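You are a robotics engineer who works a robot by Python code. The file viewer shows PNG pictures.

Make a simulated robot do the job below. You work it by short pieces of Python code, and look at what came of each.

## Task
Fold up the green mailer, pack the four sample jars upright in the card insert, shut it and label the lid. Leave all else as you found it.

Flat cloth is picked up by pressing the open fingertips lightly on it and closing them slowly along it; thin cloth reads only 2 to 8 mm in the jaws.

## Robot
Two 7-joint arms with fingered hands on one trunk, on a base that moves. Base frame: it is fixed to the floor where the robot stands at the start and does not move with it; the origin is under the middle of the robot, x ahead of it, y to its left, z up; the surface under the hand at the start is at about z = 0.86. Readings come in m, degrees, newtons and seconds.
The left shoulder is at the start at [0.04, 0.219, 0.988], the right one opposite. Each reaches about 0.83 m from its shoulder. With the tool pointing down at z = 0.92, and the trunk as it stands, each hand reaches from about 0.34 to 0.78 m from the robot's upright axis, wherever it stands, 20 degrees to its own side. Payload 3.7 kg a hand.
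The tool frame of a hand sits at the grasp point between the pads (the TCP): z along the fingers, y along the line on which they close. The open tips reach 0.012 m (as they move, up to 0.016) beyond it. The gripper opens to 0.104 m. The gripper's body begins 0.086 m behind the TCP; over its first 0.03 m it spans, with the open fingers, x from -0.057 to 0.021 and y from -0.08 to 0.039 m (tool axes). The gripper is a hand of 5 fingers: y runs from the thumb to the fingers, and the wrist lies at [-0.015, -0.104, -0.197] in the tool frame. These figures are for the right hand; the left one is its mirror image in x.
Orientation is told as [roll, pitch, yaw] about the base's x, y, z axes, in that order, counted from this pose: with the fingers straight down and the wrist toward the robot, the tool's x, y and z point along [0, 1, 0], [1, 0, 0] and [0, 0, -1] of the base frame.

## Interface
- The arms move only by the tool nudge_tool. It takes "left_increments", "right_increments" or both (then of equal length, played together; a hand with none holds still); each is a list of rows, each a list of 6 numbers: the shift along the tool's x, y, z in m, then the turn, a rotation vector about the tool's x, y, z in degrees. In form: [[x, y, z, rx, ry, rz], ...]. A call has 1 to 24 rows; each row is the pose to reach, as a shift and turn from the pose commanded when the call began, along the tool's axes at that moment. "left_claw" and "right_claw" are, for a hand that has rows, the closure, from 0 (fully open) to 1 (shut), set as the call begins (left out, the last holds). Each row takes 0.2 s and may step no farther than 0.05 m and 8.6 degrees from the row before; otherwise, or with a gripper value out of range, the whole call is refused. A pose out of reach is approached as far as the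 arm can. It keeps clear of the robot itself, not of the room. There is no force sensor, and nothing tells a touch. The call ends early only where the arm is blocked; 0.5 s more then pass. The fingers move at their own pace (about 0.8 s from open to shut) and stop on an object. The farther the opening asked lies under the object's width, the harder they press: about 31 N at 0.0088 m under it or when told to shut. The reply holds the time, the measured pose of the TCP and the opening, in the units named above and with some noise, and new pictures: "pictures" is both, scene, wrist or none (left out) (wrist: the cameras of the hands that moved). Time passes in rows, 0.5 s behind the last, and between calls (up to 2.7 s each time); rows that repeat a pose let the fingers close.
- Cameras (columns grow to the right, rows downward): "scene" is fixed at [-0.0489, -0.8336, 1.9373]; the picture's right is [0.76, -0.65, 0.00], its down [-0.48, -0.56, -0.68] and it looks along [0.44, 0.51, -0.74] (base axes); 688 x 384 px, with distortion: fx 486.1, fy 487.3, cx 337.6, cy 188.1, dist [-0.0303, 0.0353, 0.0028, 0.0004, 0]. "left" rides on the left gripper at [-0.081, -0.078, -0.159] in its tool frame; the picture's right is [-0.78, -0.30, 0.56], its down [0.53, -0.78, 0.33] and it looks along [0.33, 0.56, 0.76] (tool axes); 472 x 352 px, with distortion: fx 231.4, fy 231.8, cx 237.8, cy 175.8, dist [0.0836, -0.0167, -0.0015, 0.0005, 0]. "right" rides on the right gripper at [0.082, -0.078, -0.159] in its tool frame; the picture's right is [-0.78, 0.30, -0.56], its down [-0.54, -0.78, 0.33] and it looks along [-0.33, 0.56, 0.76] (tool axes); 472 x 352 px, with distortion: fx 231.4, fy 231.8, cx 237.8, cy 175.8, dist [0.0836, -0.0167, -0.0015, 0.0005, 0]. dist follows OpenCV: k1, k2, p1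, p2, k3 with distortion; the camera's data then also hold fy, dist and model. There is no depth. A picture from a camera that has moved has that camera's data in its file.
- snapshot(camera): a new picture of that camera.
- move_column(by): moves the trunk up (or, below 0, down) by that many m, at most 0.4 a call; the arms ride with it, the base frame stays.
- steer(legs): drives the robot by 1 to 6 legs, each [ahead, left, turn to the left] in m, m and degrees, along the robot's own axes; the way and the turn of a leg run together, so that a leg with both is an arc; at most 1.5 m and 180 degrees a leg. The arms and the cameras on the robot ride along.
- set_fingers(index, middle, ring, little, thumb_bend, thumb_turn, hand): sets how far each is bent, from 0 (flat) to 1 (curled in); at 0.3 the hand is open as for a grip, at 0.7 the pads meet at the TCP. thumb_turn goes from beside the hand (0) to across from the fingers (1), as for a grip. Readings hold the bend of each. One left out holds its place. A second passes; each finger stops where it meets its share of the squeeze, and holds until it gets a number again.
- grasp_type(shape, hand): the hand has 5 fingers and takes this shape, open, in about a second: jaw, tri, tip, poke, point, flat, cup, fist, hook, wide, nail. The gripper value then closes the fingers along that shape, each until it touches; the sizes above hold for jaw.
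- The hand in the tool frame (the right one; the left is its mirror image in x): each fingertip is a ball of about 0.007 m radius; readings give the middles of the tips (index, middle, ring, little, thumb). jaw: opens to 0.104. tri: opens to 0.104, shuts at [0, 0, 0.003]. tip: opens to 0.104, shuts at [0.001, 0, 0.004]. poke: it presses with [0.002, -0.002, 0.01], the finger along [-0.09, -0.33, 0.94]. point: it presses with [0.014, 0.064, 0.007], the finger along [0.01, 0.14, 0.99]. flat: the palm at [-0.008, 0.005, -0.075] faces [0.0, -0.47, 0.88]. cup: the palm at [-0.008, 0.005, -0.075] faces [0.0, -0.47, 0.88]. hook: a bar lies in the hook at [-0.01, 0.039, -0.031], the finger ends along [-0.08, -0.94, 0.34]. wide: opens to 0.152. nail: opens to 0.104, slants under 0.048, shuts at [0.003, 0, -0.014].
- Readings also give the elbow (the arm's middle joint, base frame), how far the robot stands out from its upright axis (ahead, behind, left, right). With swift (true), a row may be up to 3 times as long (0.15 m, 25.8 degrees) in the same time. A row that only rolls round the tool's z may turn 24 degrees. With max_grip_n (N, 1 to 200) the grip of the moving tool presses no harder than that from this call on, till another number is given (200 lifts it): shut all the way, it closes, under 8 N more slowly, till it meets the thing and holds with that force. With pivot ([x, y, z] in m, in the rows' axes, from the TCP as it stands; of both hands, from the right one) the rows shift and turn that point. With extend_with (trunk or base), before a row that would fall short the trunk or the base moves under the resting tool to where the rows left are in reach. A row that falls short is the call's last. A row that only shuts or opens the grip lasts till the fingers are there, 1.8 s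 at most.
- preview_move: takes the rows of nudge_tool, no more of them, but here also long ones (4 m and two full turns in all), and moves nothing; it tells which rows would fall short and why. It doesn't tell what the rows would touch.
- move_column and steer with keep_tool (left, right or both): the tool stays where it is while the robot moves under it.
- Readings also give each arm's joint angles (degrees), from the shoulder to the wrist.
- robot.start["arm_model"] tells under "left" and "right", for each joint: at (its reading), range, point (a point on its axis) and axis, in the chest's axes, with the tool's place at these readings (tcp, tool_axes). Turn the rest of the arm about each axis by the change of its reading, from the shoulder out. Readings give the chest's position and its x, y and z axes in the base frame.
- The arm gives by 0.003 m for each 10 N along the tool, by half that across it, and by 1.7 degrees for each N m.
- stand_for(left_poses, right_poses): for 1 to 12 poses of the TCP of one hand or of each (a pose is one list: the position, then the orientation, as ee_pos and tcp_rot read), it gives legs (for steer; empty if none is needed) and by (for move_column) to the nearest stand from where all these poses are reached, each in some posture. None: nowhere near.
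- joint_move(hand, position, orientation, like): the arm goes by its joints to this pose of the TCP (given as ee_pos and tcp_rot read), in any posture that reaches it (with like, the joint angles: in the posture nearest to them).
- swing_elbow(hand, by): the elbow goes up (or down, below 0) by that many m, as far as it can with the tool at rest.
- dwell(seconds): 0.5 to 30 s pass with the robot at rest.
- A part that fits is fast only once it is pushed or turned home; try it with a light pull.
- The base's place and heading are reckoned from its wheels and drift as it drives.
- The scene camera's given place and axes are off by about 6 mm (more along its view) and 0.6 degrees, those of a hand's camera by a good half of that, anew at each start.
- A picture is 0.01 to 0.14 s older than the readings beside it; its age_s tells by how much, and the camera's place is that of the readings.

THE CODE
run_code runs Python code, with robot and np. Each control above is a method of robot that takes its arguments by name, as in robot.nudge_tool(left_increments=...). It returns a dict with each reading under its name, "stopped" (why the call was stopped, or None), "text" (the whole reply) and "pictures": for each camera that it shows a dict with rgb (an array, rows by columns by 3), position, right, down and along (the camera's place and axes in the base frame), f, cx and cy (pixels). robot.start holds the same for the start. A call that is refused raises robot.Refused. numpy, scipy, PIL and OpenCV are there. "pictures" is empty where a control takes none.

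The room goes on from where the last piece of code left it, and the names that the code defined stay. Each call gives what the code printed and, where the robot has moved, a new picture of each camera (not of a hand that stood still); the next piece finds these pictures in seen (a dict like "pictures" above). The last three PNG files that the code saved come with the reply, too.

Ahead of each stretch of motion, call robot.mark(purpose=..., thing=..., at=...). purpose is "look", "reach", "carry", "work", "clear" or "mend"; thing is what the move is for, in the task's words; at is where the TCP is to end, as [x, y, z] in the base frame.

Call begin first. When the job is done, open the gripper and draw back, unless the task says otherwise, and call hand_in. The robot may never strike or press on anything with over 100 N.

Request:
begin()

```text
The code runs in /workdir/runs/start0.
clock: 0.0
left_ee_pos: [0.4181, 0.2763, 1.0775]
left_tcp_rot: [-0.1, 0.0, 0.0]
left_finger_gap: 0.1035
left_shape: jaw
left_bend: [0.3, 0.3, 0.3, 0.3, 0.3, 0.97]
left_fingertips: [[-0.006, 0.0586, 0.0039], [0.0102, 0.0582, 0.0038], [0.0279, 0.0603, -0.0002], [0.043, 0.0574, -0.0194], [-0.0001, -0.0593, 0.0011]]
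left_joint angles: [106.9, 54.2, -50.2, 105.3, 84.2, -115.2, 45.7]
left_elbow: [0.2242, 0.4685, 1.0573]
right_ee_pos: [0.5758, -0.1656, 1.0509]
right_tcp_rot: [0.0, 0.0, 0.0]
right_finger_gap: 0.1037
right_shape: jaw
right_bend: [0.3, 0.3, 0.3, 0.3, 0.3, 0.97]
right_fingertips: [[0.0066, 0.0576, 0.0022], [-0.011, 0.0589, 0.0038], [-0.028, 0.0588, 0.0007], [-0.0432, 0.0575, -0.0189], [0.0008, -0.0583, 0.0019]]
right_joint angles: [106.2, 29.3, -64.1, 76.6, -111.4, 100.0, -138.7]
right_elbow: [0.3103, -0.3596, 1.0755]
trunk travel left (down, up): [-0.225, 0.246]
robot x, y, heading: [-0.0029, 0.0014, -0.1]
stands out: [0.651, 0.428, 0.546, 0.436]
chest position: [0.0007, 0.0006, 0.9874]
chest axes: [[1.0, 0.0, -0.0016], [0.0, 1.0, -0.0007], [0.0016, 0.0007, 1.0]]
at 0 s; pictures: scene, right, left
```

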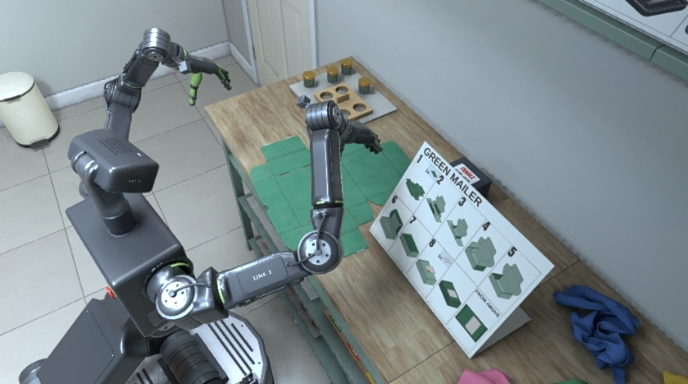

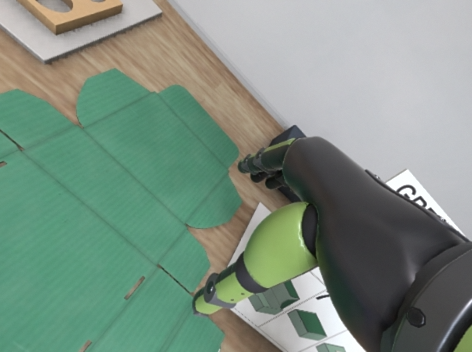

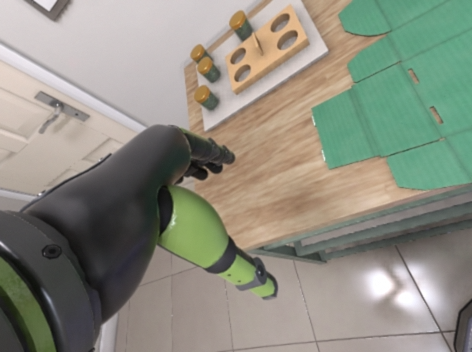

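```python
from PIL import Image
import cv2, os
print(robot.start.keys())
P=robot.start['pictures']
for k,v in P.items():
    print(k,{kk:(vv if kk!='rgb' else vv.shape) for kk,vv in v.items()})
def up(img,box=None,s=3,name='a.png'):
    if box is not None:
        x0,y0,x1,y1=box; img=img[y0:y1,x0:x1]
    o=cv2.resize(img,None,fx=s,fy=s,interpolation=cv2.INTER_CUBIC)
    Image.fromarray(o).save(name)
up(P['scene']['rgb'],(360,130,570,370),5,'a.png')
up(P['scene']['rgb'],(190,40,500,300),4,'b.png')
print(robot.start['arm_model'])
print(os.getcwd(), os.listdir('.'))
```

```text
dict_keys(['stopped', 'text', 'clock', 'left_ee_pos', 'left_tcp_rot', 'left_finger_gap', 'left_shape', 'left_bend', 'left_fingertips', 'left_joint angles', 'left_elbow', 'right_ee_pos', 'right_tcp_rot', 'right_finger_gap', 'right_shape', 'right_bend', 'right_fingertips', 'right_joint angles', 'right_elbow', 'trunk travel left (down, up)', 'robot x, y, heading', 'stands out', 'chest position', 'chest axes', 'pictures', 'arm_model'])
scene {'position': array([-0.0489, -0.8336,  1.9373]), 'right': array([ 0.7564, -0.6541,  0.    ]), 'down': array([-0.4816, -0.5569, -0.6767]), 'along': array([ 0.4427,  0.5119, -0.7362]), 'f': 486.1, 'cx': 337.6, 'cy': 188.1, 'fy': 487.3, 'dist': array([-0.0303,  0.0353,  0.0028,  0.0004,  0.    ]), 'model': 'radial', 'age_s': 0.124, 'rgb': (384, 688, 3)}
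right {'position': array([ 0.4966, -0.0857,  1.2099]), 'right': array([ 0.2973, -0.7745,  0.5582]), 'down': array([-0.7771, -0.5361, -0.3299]), 'along': array([ 0.5547, -0.3357, -0.7613]), 'f': 231.4, 'cx': 237.8, 'cy': 175.8, 'fy': 231.8, 'dist': array([ 0.0836, -0.0167, -0.0015,  0.0005,  0.    ]), 'model': 'radial', 'age_s': 0.129, 'rgb': (352, 472, 3)}
left {'position': array([0.3399, 0.1962, 1.2351]), 'right': array([-0.297 , -0.777 , -0.5551]), 'down': array([-0.7777,  0.5341, -0.3314]), 'along': array([ 0.554 ,  0.3332, -0.7629]), 'f': 231.4, 'cx': 237.8, 'cy': 175.8, 'fy': 231.8, 'dist': array([ 0.0836, -0.0167, -0.0015,  0.0005,  0.    ]), 'model': 'radial', 'age_s': 0.108, 'rgb': (352, 472, 3)}
{'left': {'at': [106.9, 54.24, -50.2, 105.32, 84.16, -115.22, 45.69], 'range': [[-66.0, 170.0], [-23.0, 147.0], [-147.0, 147.0], [2.0, 144.0], [-164.0, 164.0], [-115.0, 115.0], [-172.0, 172.0]], 'point': [[0.0384, 0.15, 0.0007], [0.0384, 0.2185, 0.0008], [0.0916, 0.2957, 0.0171], [0.2239, 0.4669, 0.071], [0.26, 0.4194, 0.146], [0.3091, 0.2905, 0.2895], [0.3423, 0.2905, 0.2457]], 'axis': [[0.0, -1.0, -0.0007], [-0.2922, -0.0006, 0.9563], [-0.5589, -0.8114, -0.1713], [0.7213, -0.3737, -0.5832], [-0.2469, 0.6479, -0.7206], [-0.5704, -0.6984, -0.4324], [-0.6035, -0.0008, 0.7973]], 'slides': [False, False, False, False, False, False, False], 'tcp': [0.414, 0.2756, 0.0925], 'tool_axes': [[-0.0002, 1.0, 0.0008], [1.0, 0.0002, 0.0022], [0.0022, 0.0008, -1.0]]}, 'right': {'at': [106.25, 29.29, -64.13, 76.58, -111.41, 99.97, -138.73], 'range': [[-66.0, 170.0], [-23.0, 147.0], [-147.0, 147.0], [2.0, 144.0], [-164.0, 164.0], [-115.0, 115.0], [-172.0, 172.0]], 'point': [[0.0384, -0.1513, 0.0006], [0.0384, -0.2198, 0.0005], [0.1181, -0.2663, 0.0238], [0.3099, -0.3593, 0.0891], [0.3703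, -0.3116, 0.1462], [0.467, -0.1823, 0.2627], [0.5002, -0.1823, 0.2188]], 'axis': [[0.0, -1.0, -0.0007], [0.2813, 0.0006, -0.9596], [0.837, -0.4893, 0.2451], [-0.458, -0.3811, 0.8031], [0.4857, 0.6493, 0.5852], [-0.526, 0.7518, -0.3977], [0.6035, 0.0005, -0.7973]], 'slides': [False, False, False, False, False, False, False], 'tcp': [0.5719, -0.1672, 0.0657], 'tool_axes': [[0.0, 1.0, 0.0006], [1.0, 0.0, 0.0021], [0.0021, 0.0006, -1.0]]}}
/workdir/runs/start0 ['now.json', '.link', '.new', 'a.png', '.mark', '.shown', 'printed.txt', 'pics', 'b.png']
at 0 s; pictures: a.png, b.png
```

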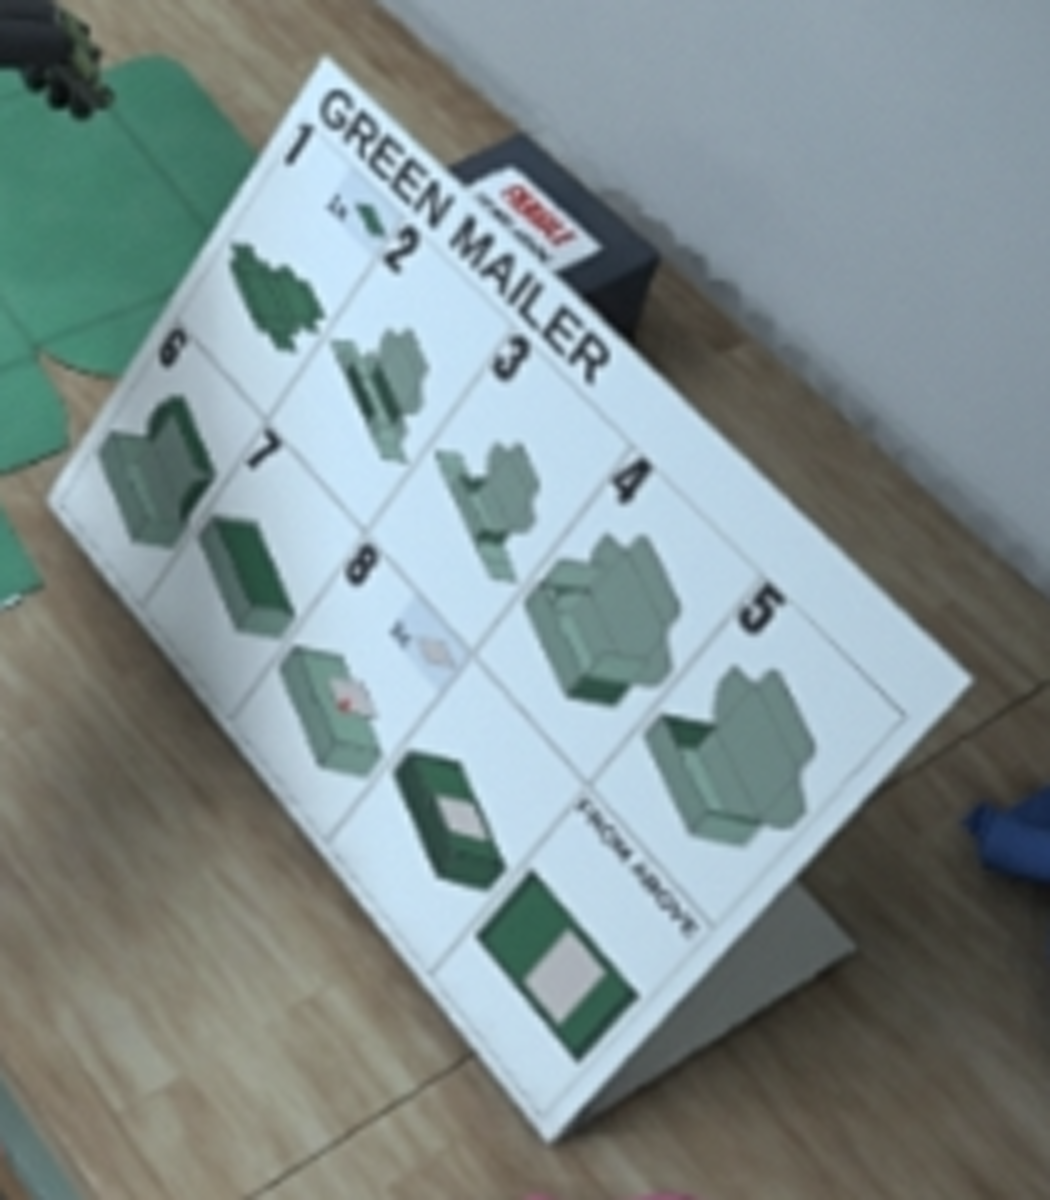

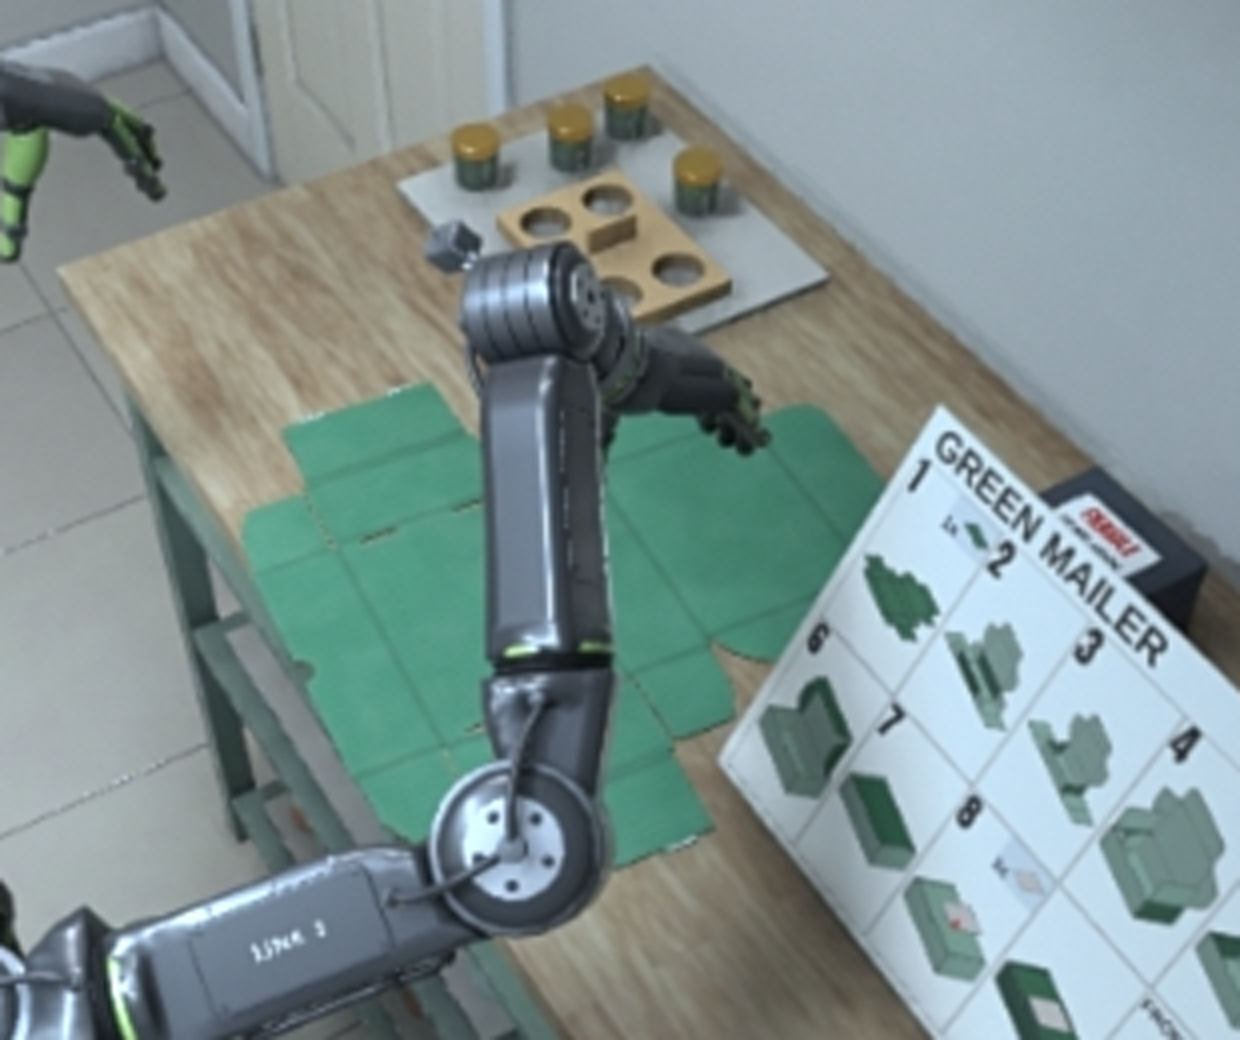

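```python
from scipy.spatial.transform import Rotation as Rot
def snap(cam,n=4):
    ims=[];p=None
    for i in range(n):
        r=robot.snapshot(camera=cam); p=r['pictures'][cam]; ims.append(p['rgb'].astype(np.float32))
    p=dict(p); p['rgb']=np.clip(np.mean(ims,0),0,255).astype(np.uint8); return p
def camR(p):
    R=np.array([p['right'],p['down'],p['along']]); u,s,vt=np.linalg.svd(R); return u@vt
def Kof(p): return np.array([[p['f'],0,p['cx']],[0,p['fy'],p['cy']],[0,0,1]])
def proj(p,X):
    X=np.asarray(X,float); sh=X.shape[:-1]; X=X.reshape(-1,3)
    c=(X-p['position'])@camR(p).T
    z=np.where(c[:,2]>1e-3,c[:,2],np.nan)
    x=c[:,0]/z;y=c[:,1]/z;k1,k2,p1,p2,k3=p['dist'];r2=x*x+y*y
    r2=np.where(r2<3.2,r2,np.nan)
    d=1+k1*r2+k2*r2*r2
    xd=x*d+2*p1*x*y+p2*(r2+2*x*x); yd=y*d+p1*(r2+2*y*y)+2*p2*x*y
    return np.stack([p['f']*xd+p['cx'],p['fy']*yd+p['cy']],-1).reshape(sh+(2,))
def ray(p,uv):
    n=cv2.undistortPointsIter(np.array([[uv]],float),Kof(p),np.array(p['dist'],float),None,None,(3,50,1e-9))[0,0]
    d=camR(p).T@np.array([n[0],n[1],1]); return d/np.linalg.norm(d)
def hit(p,uv,z):
    d=ray(p,uv); t=(z-p['position'][2])/d[2]; return p['position']+t*d
def tri(*obs):
    A=np.zeros((3,3));b=np.zeros(3)
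    for p,uv in obs:
        d=ray(p,uv);M=np.eye(3)-np.outer(d,d);A+=M;b+=M@p['position']
    X=np.linalg.solve(A,b)
    return X,[np.round(proj(p,X)-uv,1) for p,uv in obs]
def ortho(p,z,x0=0.25,x1=1.0,y0=-0.55,y1=0.45,res=0.001,name=None,grid=0.05):
    xs=np.arange(x1,x0,-res);ys=np.arange(y1,y0,-res)
    Y,X=np.meshgrid(ys,xs)
    uv=proj(p,np.stack([X,Y,np.full_like(X,z)],-1)); uv=np.nan_to_num(uv,nan=-10).astype(np.float32)
    o=cv2.remap(p['rgb'],uv[...,0],uv[...,1],cv2.INTER_CUBIC)
    if grid:
        ov=o.copy()
        for g in np.arange(np.ceil(x0/grid)*grid,x1,grid):
            r=int(round((x1-g)/res)); cv2.line(ov,(0,r),(o.shape[1],r),(255,255,0),1)
        for g in np.arange(np.ceil(y0/grid)*grid,y1,grid):
            c=int(round((y1-g)/res)); cv2.line(ov,(c,0),(c,o.shape[0]),(255,255,0),1)
        o=cv2.addWeighted(o,0.75,ov,0.25,0)
        for g in np.arange(np.ceil(x0/grid)*grid,x1,grid):
            r=int(round((x1-g)/res)); cv2.putText(o,'%.2f'%g,(2,r-2),0,0.4,(255,0,0),1)
        for g in np.arange(np.ceil(y0/grid)*grid,y1,grid):
            c=int(round((y1-g)/res)); cv2.putText(o,'%.2f'%g,(c+2,12),0,0.4,(255,0,0),1)
    if name: Image.fromarray(o).save(name)
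    return o
S0=snap('scene',8);R0=snap('right',6);L0=snap('left',6)
ortho(S0,0.86,name='a.png');ortho(R0,0.86,name='b.png');ortho(L0,0.86,name='c.png')
```

```text
at 0 s; pictures: a.png, b.png, c.png
```

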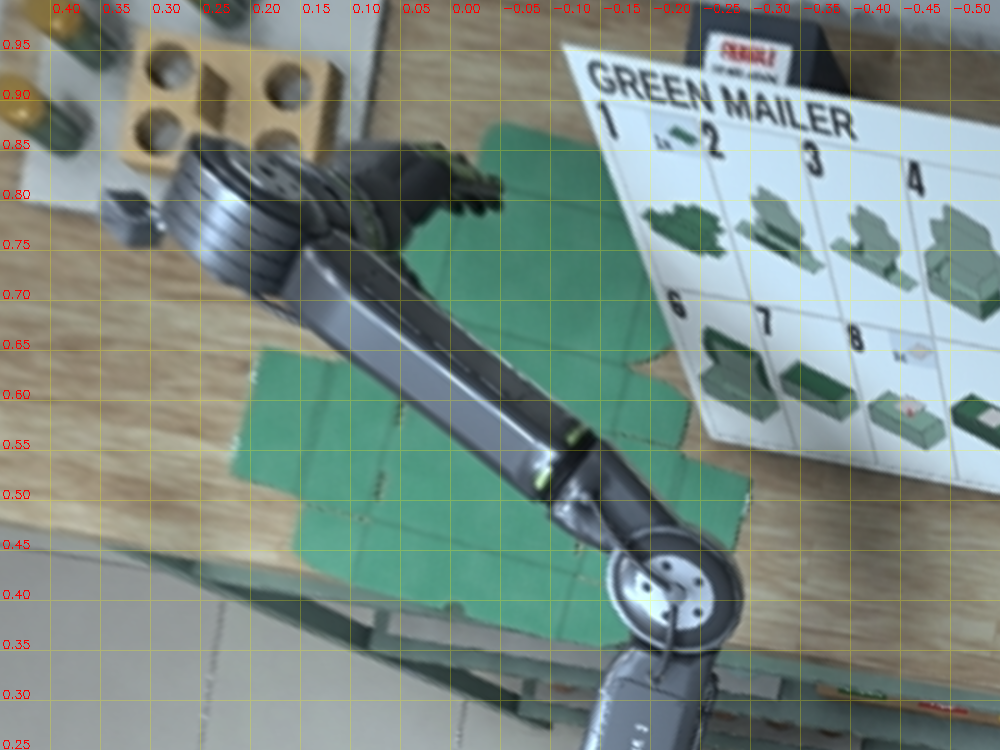

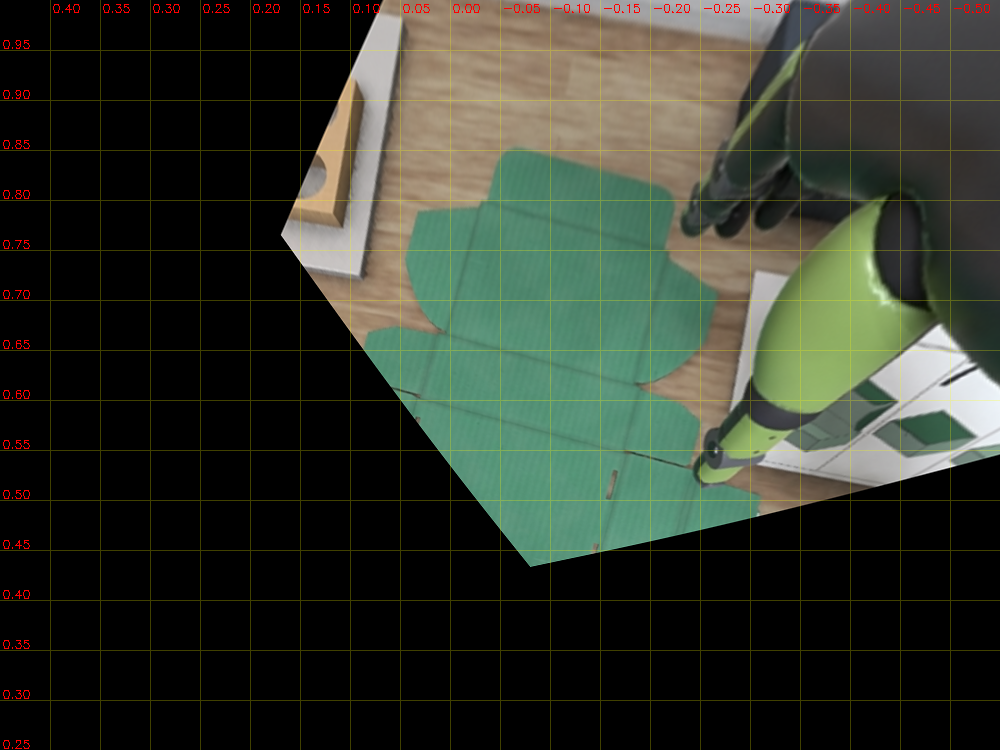

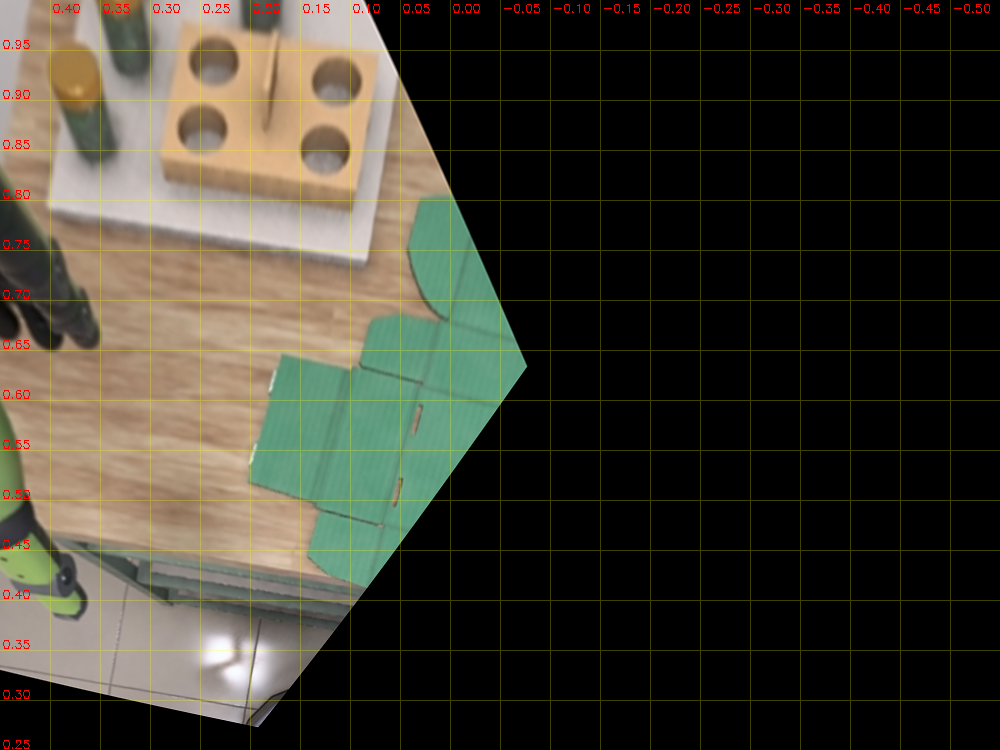

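```python
S0b=snap('scene',16)
src=np.float32([[360+325/5,130+55/5],[360+972/5,130+680/5],[360+552/5,130+1142/5],[360+48/5,130+500/5]])-0.4
dst=np.float32([[0,0],[1600,0],[1600,1000],[0,1000]])
H=cv2.getPerspectiveTransform(src,dst)
o=cv2.warpPerspective(S0b['rgb'],H,(1600,1000),flags=cv2.INTER_LANCZOS4)
Image.fromarray(o).save('a.png')
up(R0['rgb'],None,3,'b.png');up(L0['rgb'],(150,0,472,220),4,'c.png')
```

```text
at 0 s; pictures: a.png, b.png, c.png
```

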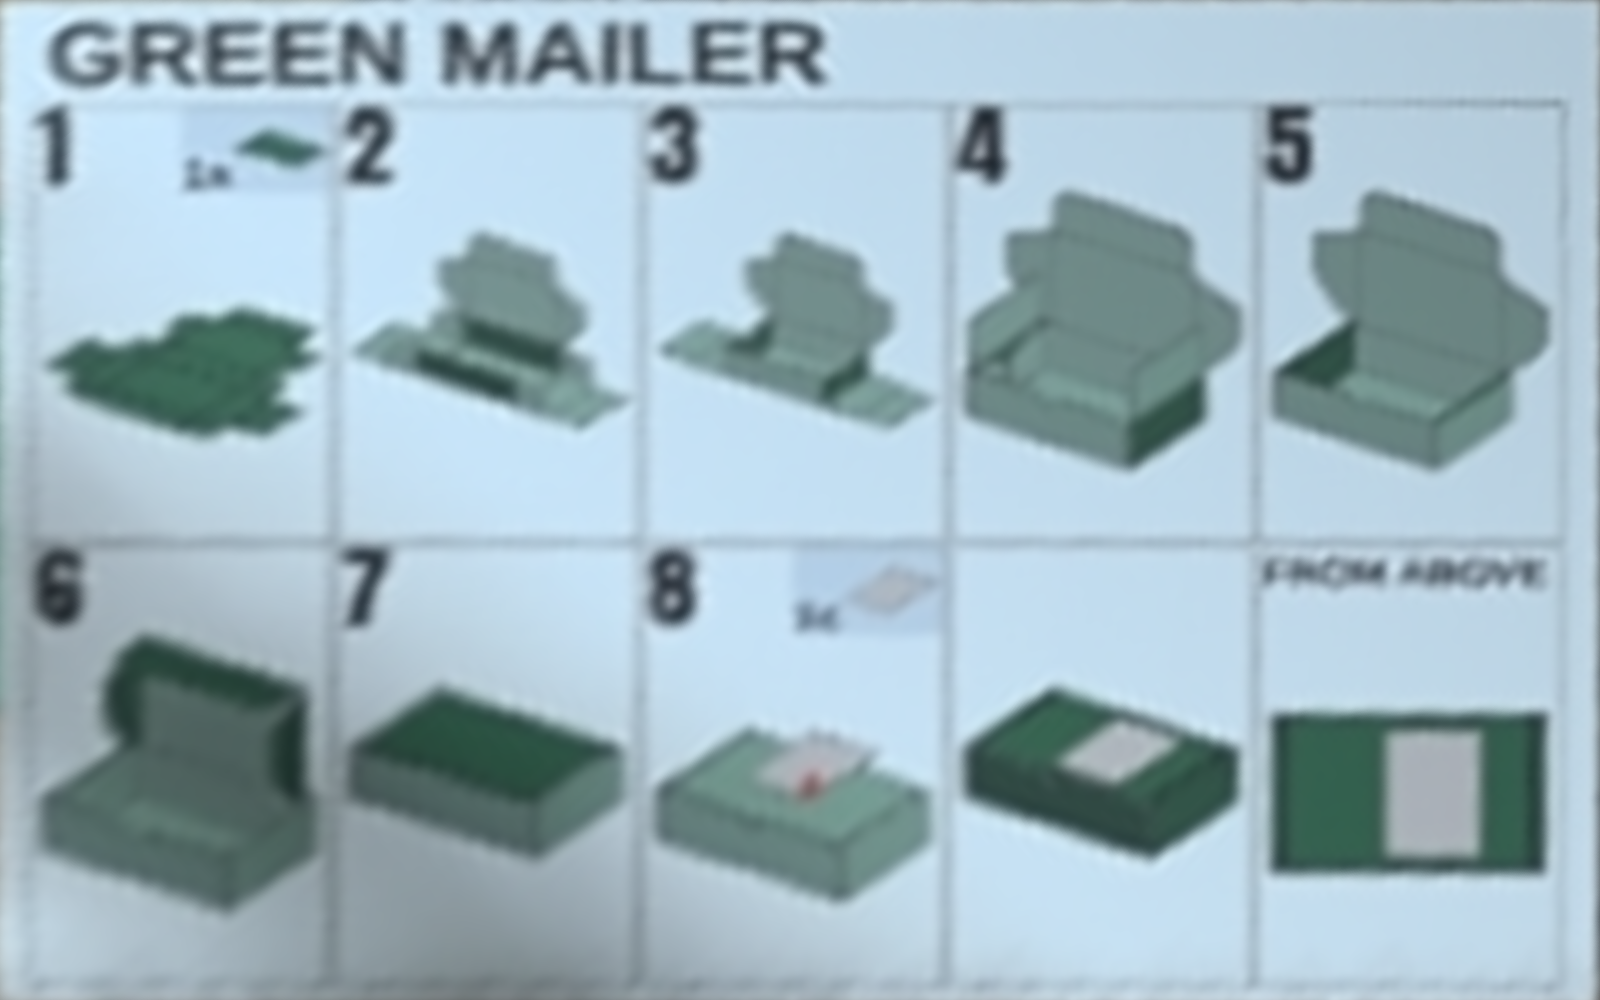

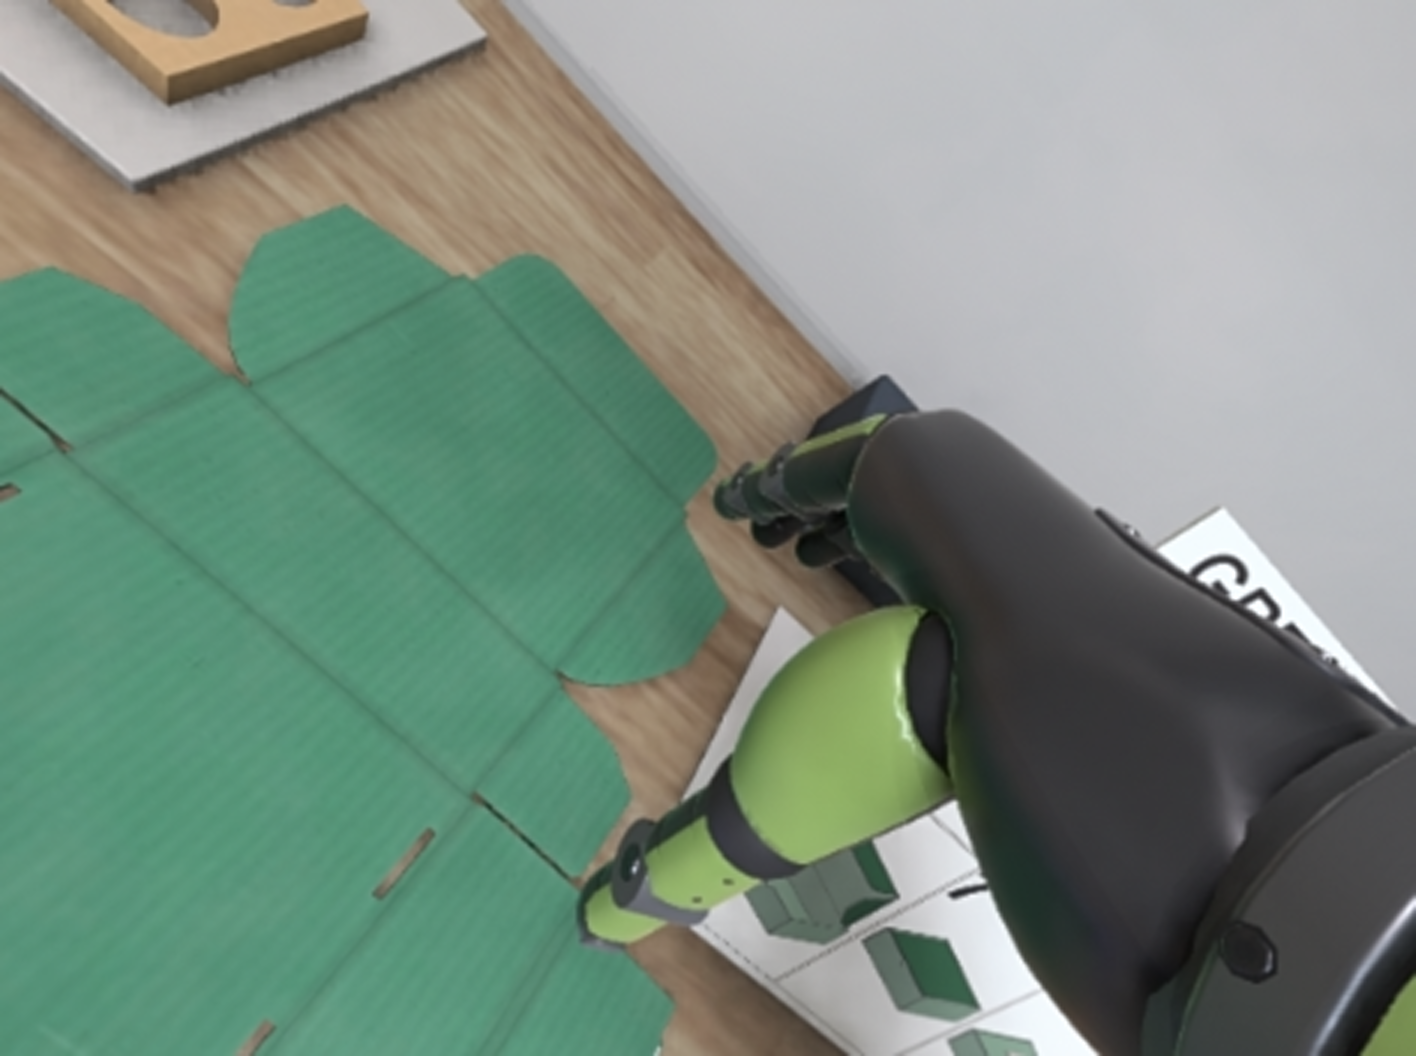

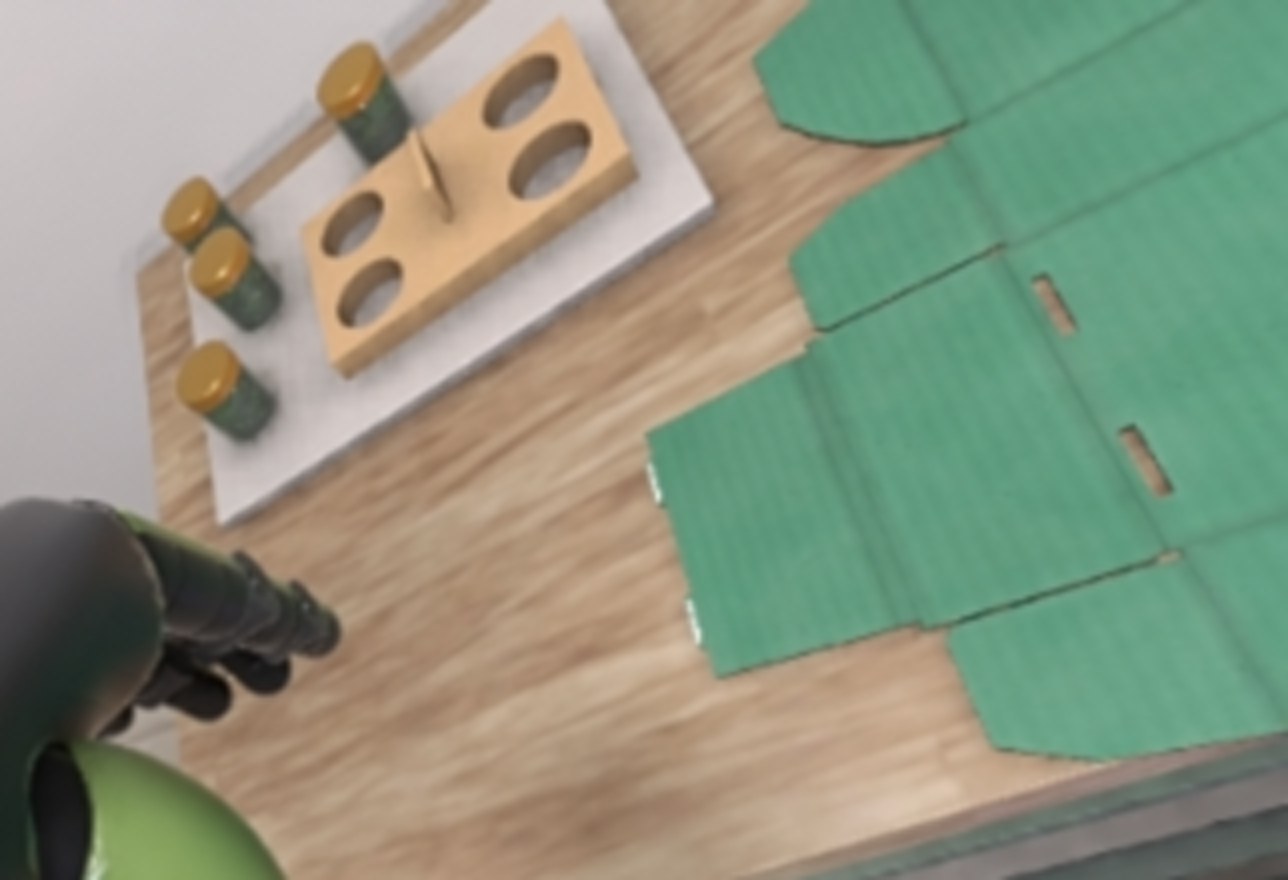

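```python
def enh(o,k=2.0):
    g=cv2.GaussianBlur(o,(0,0),12).astype(np.float32)
    return np.clip(g+k*(o.astype(np.float32)-g),0,255).astype(np.uint8)
for p,n,b in((R0,'a.png',(0.42,0.88,-0.35,0.15)),(L0,'b.png',(0.38,0.84,-0.1,0.3)),(S0b,'c.png',(0.33,0.9,-0.35,0.25))):
    q=dict(p);q['rgb']=enh(p['rgb'],2)
    ortho(q,0.86,*b,res=0.0004 if n!='c.png' else 0.0005,name=n)
```

```text
at 0 s; pictures: a.png, b.png, c.png
```

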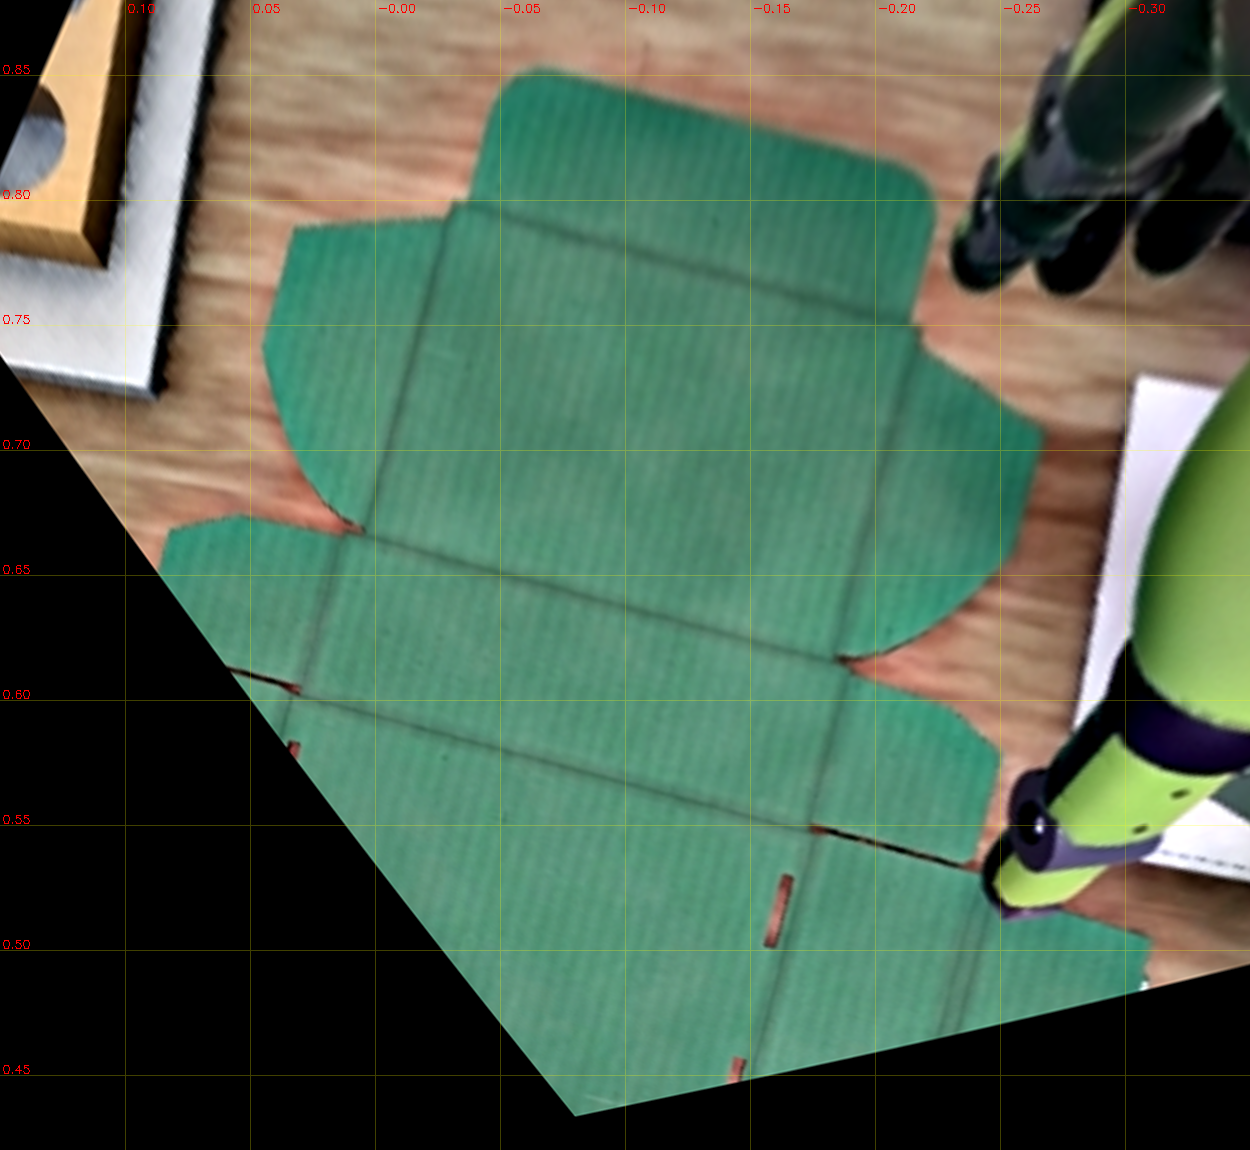

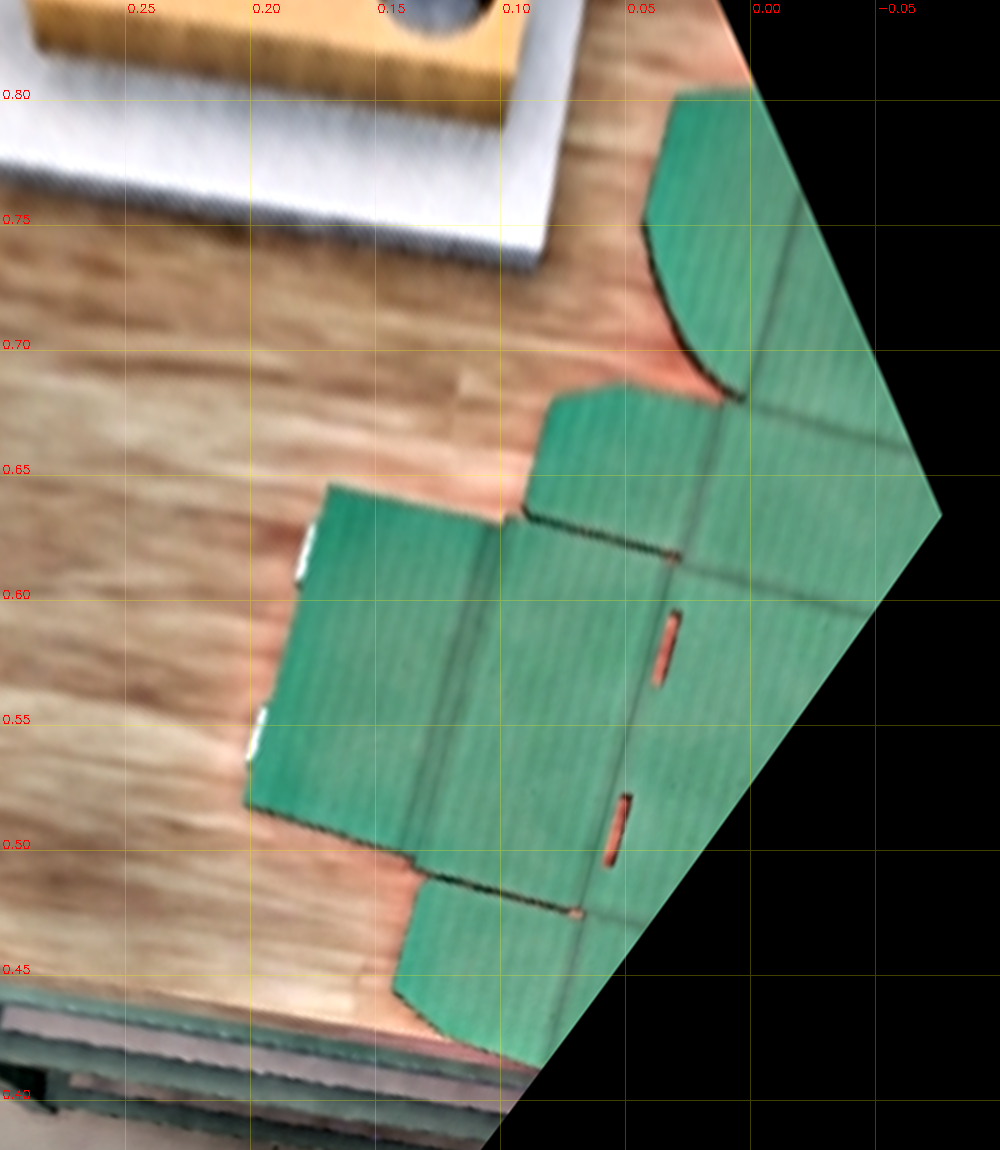

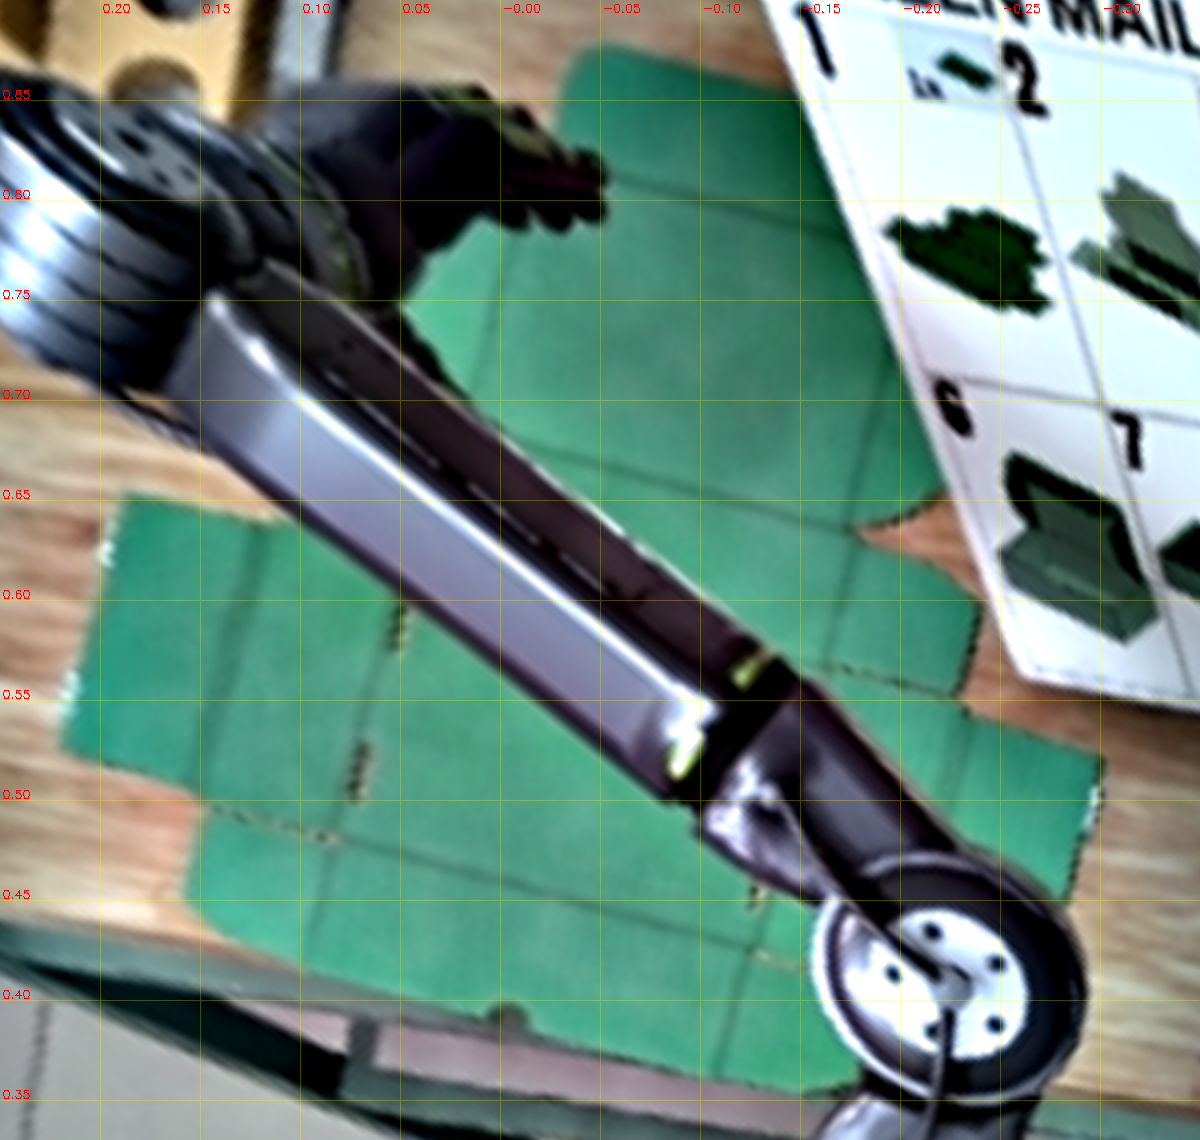

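```python
from scipy.optimize import least_squares
def o2px(p,c,r,x1,y1,res,z=0.86): return proj(p,[x1-r*res,y1-c*res,z])
fR=dict(A=(297,690),B=(812,828),C=(362,530),D=(836,659),rs1a=(787,877),rs1b=(770,946),rs2a=(739,1059),ls1a=(294,743),lf1=(294,228),lf2=(263,348),rf1=(1044,430),rf2=(1013,558),erb=(1000,752),elb=(170,530),riwb=(1152,940),ins=(107,268),mat=(153,392),lidL=(455,201),lidR=(918,327))
fL=dict(A=(680,557),C=(744,399),ls1a=(676,611),ls1b=(657,685),ls2a=(627,795),ls2b=(609,866),E=(582,914),lf1=(676,93),lf2=(643,222),elb=(552,400),liwb=(329,484),liwf=(245,805),elf=(393,990),ins=(502,126),mat=(543,255))
fS=dict(D=(857,530),ls2a=(364,743),ls2b=(355,800),E=(338,840),liwb=(126,492),liwf=(62,748),riwb=(1104,758),erb=(980,602),elf=(184,897),F=(755,957),ls1b=(396,655))
obs=[]
for k,(c,r) in fR.items(): obs.append((0,k,o2px(R0,c,r,0.88,0.15,0.0004)))
for k,(c,r) in fL.items(): obs.append((1,k,o2px(L0,c,r,0.84,0.3,0.0004)))
for k,(c,r) in fS.items(): obs.append((2,k,o2px(S0b,c,r,0.9,0.25,0.0005)))
cams=[R0,L0,S0b]
def adj(p,d):
    q=dict(p);R=camR(p);q['position']=p['position']+R.T@d[:3]
    R2=Rot.from_rotvec(d[3:6]).as_matrix()@R
    q['right'],q['down'],q['along']=R2;return q
names=sorted(set(o[1] for o in obs))
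flat=['A','B','E','F','rs1a','rs1b','rs2a','ls1a','ls1b','ls2a','ls2b']
X0={k:np.mean([hit(cams[c],uv,0.86) for c,kk,uv in obs if kk==k],0) for k in names}
def res(x):
    cs=[adj(cams[i],x[6*i:6*i+6]) for i in range(3)];z=x[18];X=dict(zip(names,x[19:].reshape(-1,3)))
    r=[]
    for c,k,uv in obs: r+=list((proj(cs[c],X[k])-uv)/0.4)
    for i,(sp,sr) in enumerate(((0.0025,0.25),(0.0025,0.25),(0.005,0.4))):
        r+=list(x[6*i:6*i+3]/sp)+list(np.degrees(x[6*i+3:6*i+6])/sr)
    r.append((z-0.862)/0.01)
    for k in names: r.append((X[k][2]-z)/(0.0002 if k in flat else 0.02))
    # rectangle
    r.append(np.dot(X['A']-X['B'],X['A']-X['E'])/0.0001)
    r+=list(((X['A']-X['B'])-(X['E']-X['F']))[:2]/0.001)
    return np.array(r)
s=least_squares(res,np.r_[np.zeros(18),0.86,np.concatenate([X0[k] for k in names])],x_scale=0.001)
x=s.x;print(s.cost,x[18]);print(np.round(x[:18].reshape(3,6)*[1000,1000,1000,57.3,57.3,57.3],2))
X=dict(zip(names,x[19:].reshape(-1,3)))
ctr=(X['A']+X['B']+X['E']+X['F'])/4;ev=X['A']-X['B'];ev[2]=0;ev/=np.linalg.norm(ev);eu=np.array([ev[1],-ev[0],0])
print(ctr,np.degrees(np.arctan2(eu[1],eu[0])))
for k in names: print(k,np.round(X[k],4),np.round([(X[k]-ctr)@eu,(X[k]-ctr)@ev,X[k][2]-x[18]],4),sum(o[1]==k for o in obs))
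camd=x[:18].reshape(3,6).copy()
```

```text
12.244640362280418 0.8615510259416871
[[ 2.22 -3.42  1.99  0.01 -0.21 -0.1 ]
 [ 1.09  3.63 -2.4   0.09 -0.04 -0.1 ]
 [-0.53  1.6   3.13  0.43  0.07 -0.07]]
[ 0.51070529 -0.05403367  0.86154108] -15.26352321593102
A [0.6097 0.0296 0.8616] [0.0735 0.1067 0.    ] 2
B [ 0.5536 -0.1762  0.8616] [ 0.0735 -0.1066  0.    ] 1
C [0.6737 0.0036 0.8607] [ 0.142   0.0985 -0.0009] 2
D [ 0.6229 -0.1872  0.8574] [ 0.1433 -0.0989 -0.0041] 2
E [0.4682 0.0683 0.8615] [-0.0732  0.1068 -0.    ] 2
F [ 0.4113 -0.1378  0.8615] [-0.0738 -0.107  -0.    ] 1
elb [0.6735 0.0802 0.861 ] [ 0.1217  0.1723 -0.0006] 2
elf [0.4386 0.1434 0.8607] [-0.1215  0.1715 -0.0009] 2
erb [ 0.5839 -0.2509  0.8629] [ 0.1224 -0.1706  0.0014] 2
ins [0.7735 0.1017 0.8676] [0.2126 0.2194 0.0061] 2
lf1 [0.7951 0.0306 0.8606] [ 0.2521  0.1566 -0.0009] 2
lf2 [0.747  0.0433 0.8593] [ 0.2023  0.1561 -0.0023] 2
lidL [ 0.8049 -0.0341  0.8616] [0.2786 0.0967 0.    ] 1
lidR [ 0.7542 -0.2192  0.8616] [ 0.2784 -0.0952  0.    ] 1
liwb [0.6381 0.1691 0.8629] [0.0642 0.2488 0.0013] 2
liwf [0.5121 0.2025 0.8612] [-0.0661  0.2478 -0.0004] 2
ls1a [0.5884 0.0309 0.8615] [ 0.0526  0.1024 -0.    ] 2
ls1b [0.5593 0.0385 0.8615] [ 0.0225  0.1021 -0.    ] 2
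ls2a [0.5153 0.0508 0.8616] [-2.310e-02  1.024e-01  1.000e-04] 2
ls2b [0.4873 0.0577 0.8616] [-0.052   0.1017  0.    ] 2
mat [0.7263 0.085  0.8651] [0.1714 0.1908 0.0035] 2
rf1 [ 0.7129 -0.2695  0.8616] [ 0.2518 -0.1546  0.    ] 1
rf2 [ 0.6616 -0.2569  0.8616] [ 0.199 -0.156 -0.   ] 1
riwb [ 0.5086 -0.3115  0.8622] [ 0.0658 -0.2489  0.0006] 2
rs1a [ 0.5342 -0.166   0.8616] [ 0.0522 -0.1019  0.    ] 1
rs1b [ 0.5067 -0.1592  0.8616] [ 0.0238 -0.1025  0.    ] 1
rs2a [ 0.4616 -0.1466  0.8616] [-0.023  -0.1023  0.    ] 1
at 0 s; pictures: none, as the robot has not moved
```

```python
R0a=adj(R0,camd[0]);L0a=adj(L0,camd[1]);S0a=adj(S0b,camd[2])
R_DOWN=np.array([[0,1,0],[1,0,0],[0,0,-1.]]).T
def rpy2R(r): return Rot.from_euler('xyz',r,degrees=True).as_matrix()@R_DOWN
def R2rpy(R): return Rot.from_matrix(R@R_DOWN.T).as_euler('xyz',degrees=True)
def planeview(p,O,ex,ey,xr,yr,res,name=None,grid=0.02,img=None):
    xs=np.arange(xr[0],xr[1],res);ys=np.arange(yr[1],yr[0],-res);A,B=np.meshgrid(xs,ys)
    W=np.asarray(O)+A[...,None]*np.asarray(ex)+B[...,None]*np.asarray(ey)
    uv=np.nan_to_num(proj(p,W),nan=-10).astype(np.float32)
    o=cv2.remap(p['rgb'] if img is None else img,uv[...,0],uv[...,1],cv2.INTER_CUBIC)
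    if grid:
        ov=o.copy()
        for g in np.arange(np.ceil(xr[0]/grid)*grid,xr[1],grid):
            c=int(round((g-xr[0])/res));cv2.line(ov,(c,0),(c,o.shape[0]),(255,255,0),1)
        for g in np.arange(np.ceil(yr[0]/grid)*grid,yr[1],grid):
            r=int(round((yr[1]-g)/res));cv2.line(ov,(0,r),(o.shape[1],r),(255,255,0),1)
        o=cv2.addWeighted(o,0.72,ov,0.28,0)
        for g in np.arange(np.ceil(xr[0]/grid)*grid,xr[1],grid):
            c=int(round((g-xr[0])/res));cv2.putText(o,'%d'%round(g*1000),(c+2,12),0,0.4,(255,0,0),1)
        for g in np.arange(np.ceil(yr[0]/grid)*grid,yr[1],grid):
            r=int(round((yr[1]-g)/res));cv2.putText(o,'%d'%round(g*1000),(2,r-2),0,0.4,(255,0,0),1)
    if name: Image.fromarray(o).save(name)
    return o
st=robot.start
Rr=rpy2R(st['right_tcp_rot']);Rl=rpy2R(st['left_tcp_rot'])
g=lambda im:(255*(im/255.)**0.6).astype(np.uint8)
planeview(R0a,np.array(st['right_ee_pos'])+0.004*Rr[:,0],Rr[:,1],-Rr[:,2],(-0.16,0.1),(-0.03,0.2),0.00025,'a.png',img=g(R0a['rgb']))
planeview(S0a,np.array(st['left_ee_pos']),Rl[:,1],-Rl[:,2],(-0.2,0.12),(-0.05,0.3),0.0004,'b.png',img=g(S0a['rgb']))
ortho(S0a,0.86,0.2,1.15,-0.85,0.55,res=0.001,name='c.png')
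```

```text
at 0 s; pictures: a.png, b.png, c.png
```

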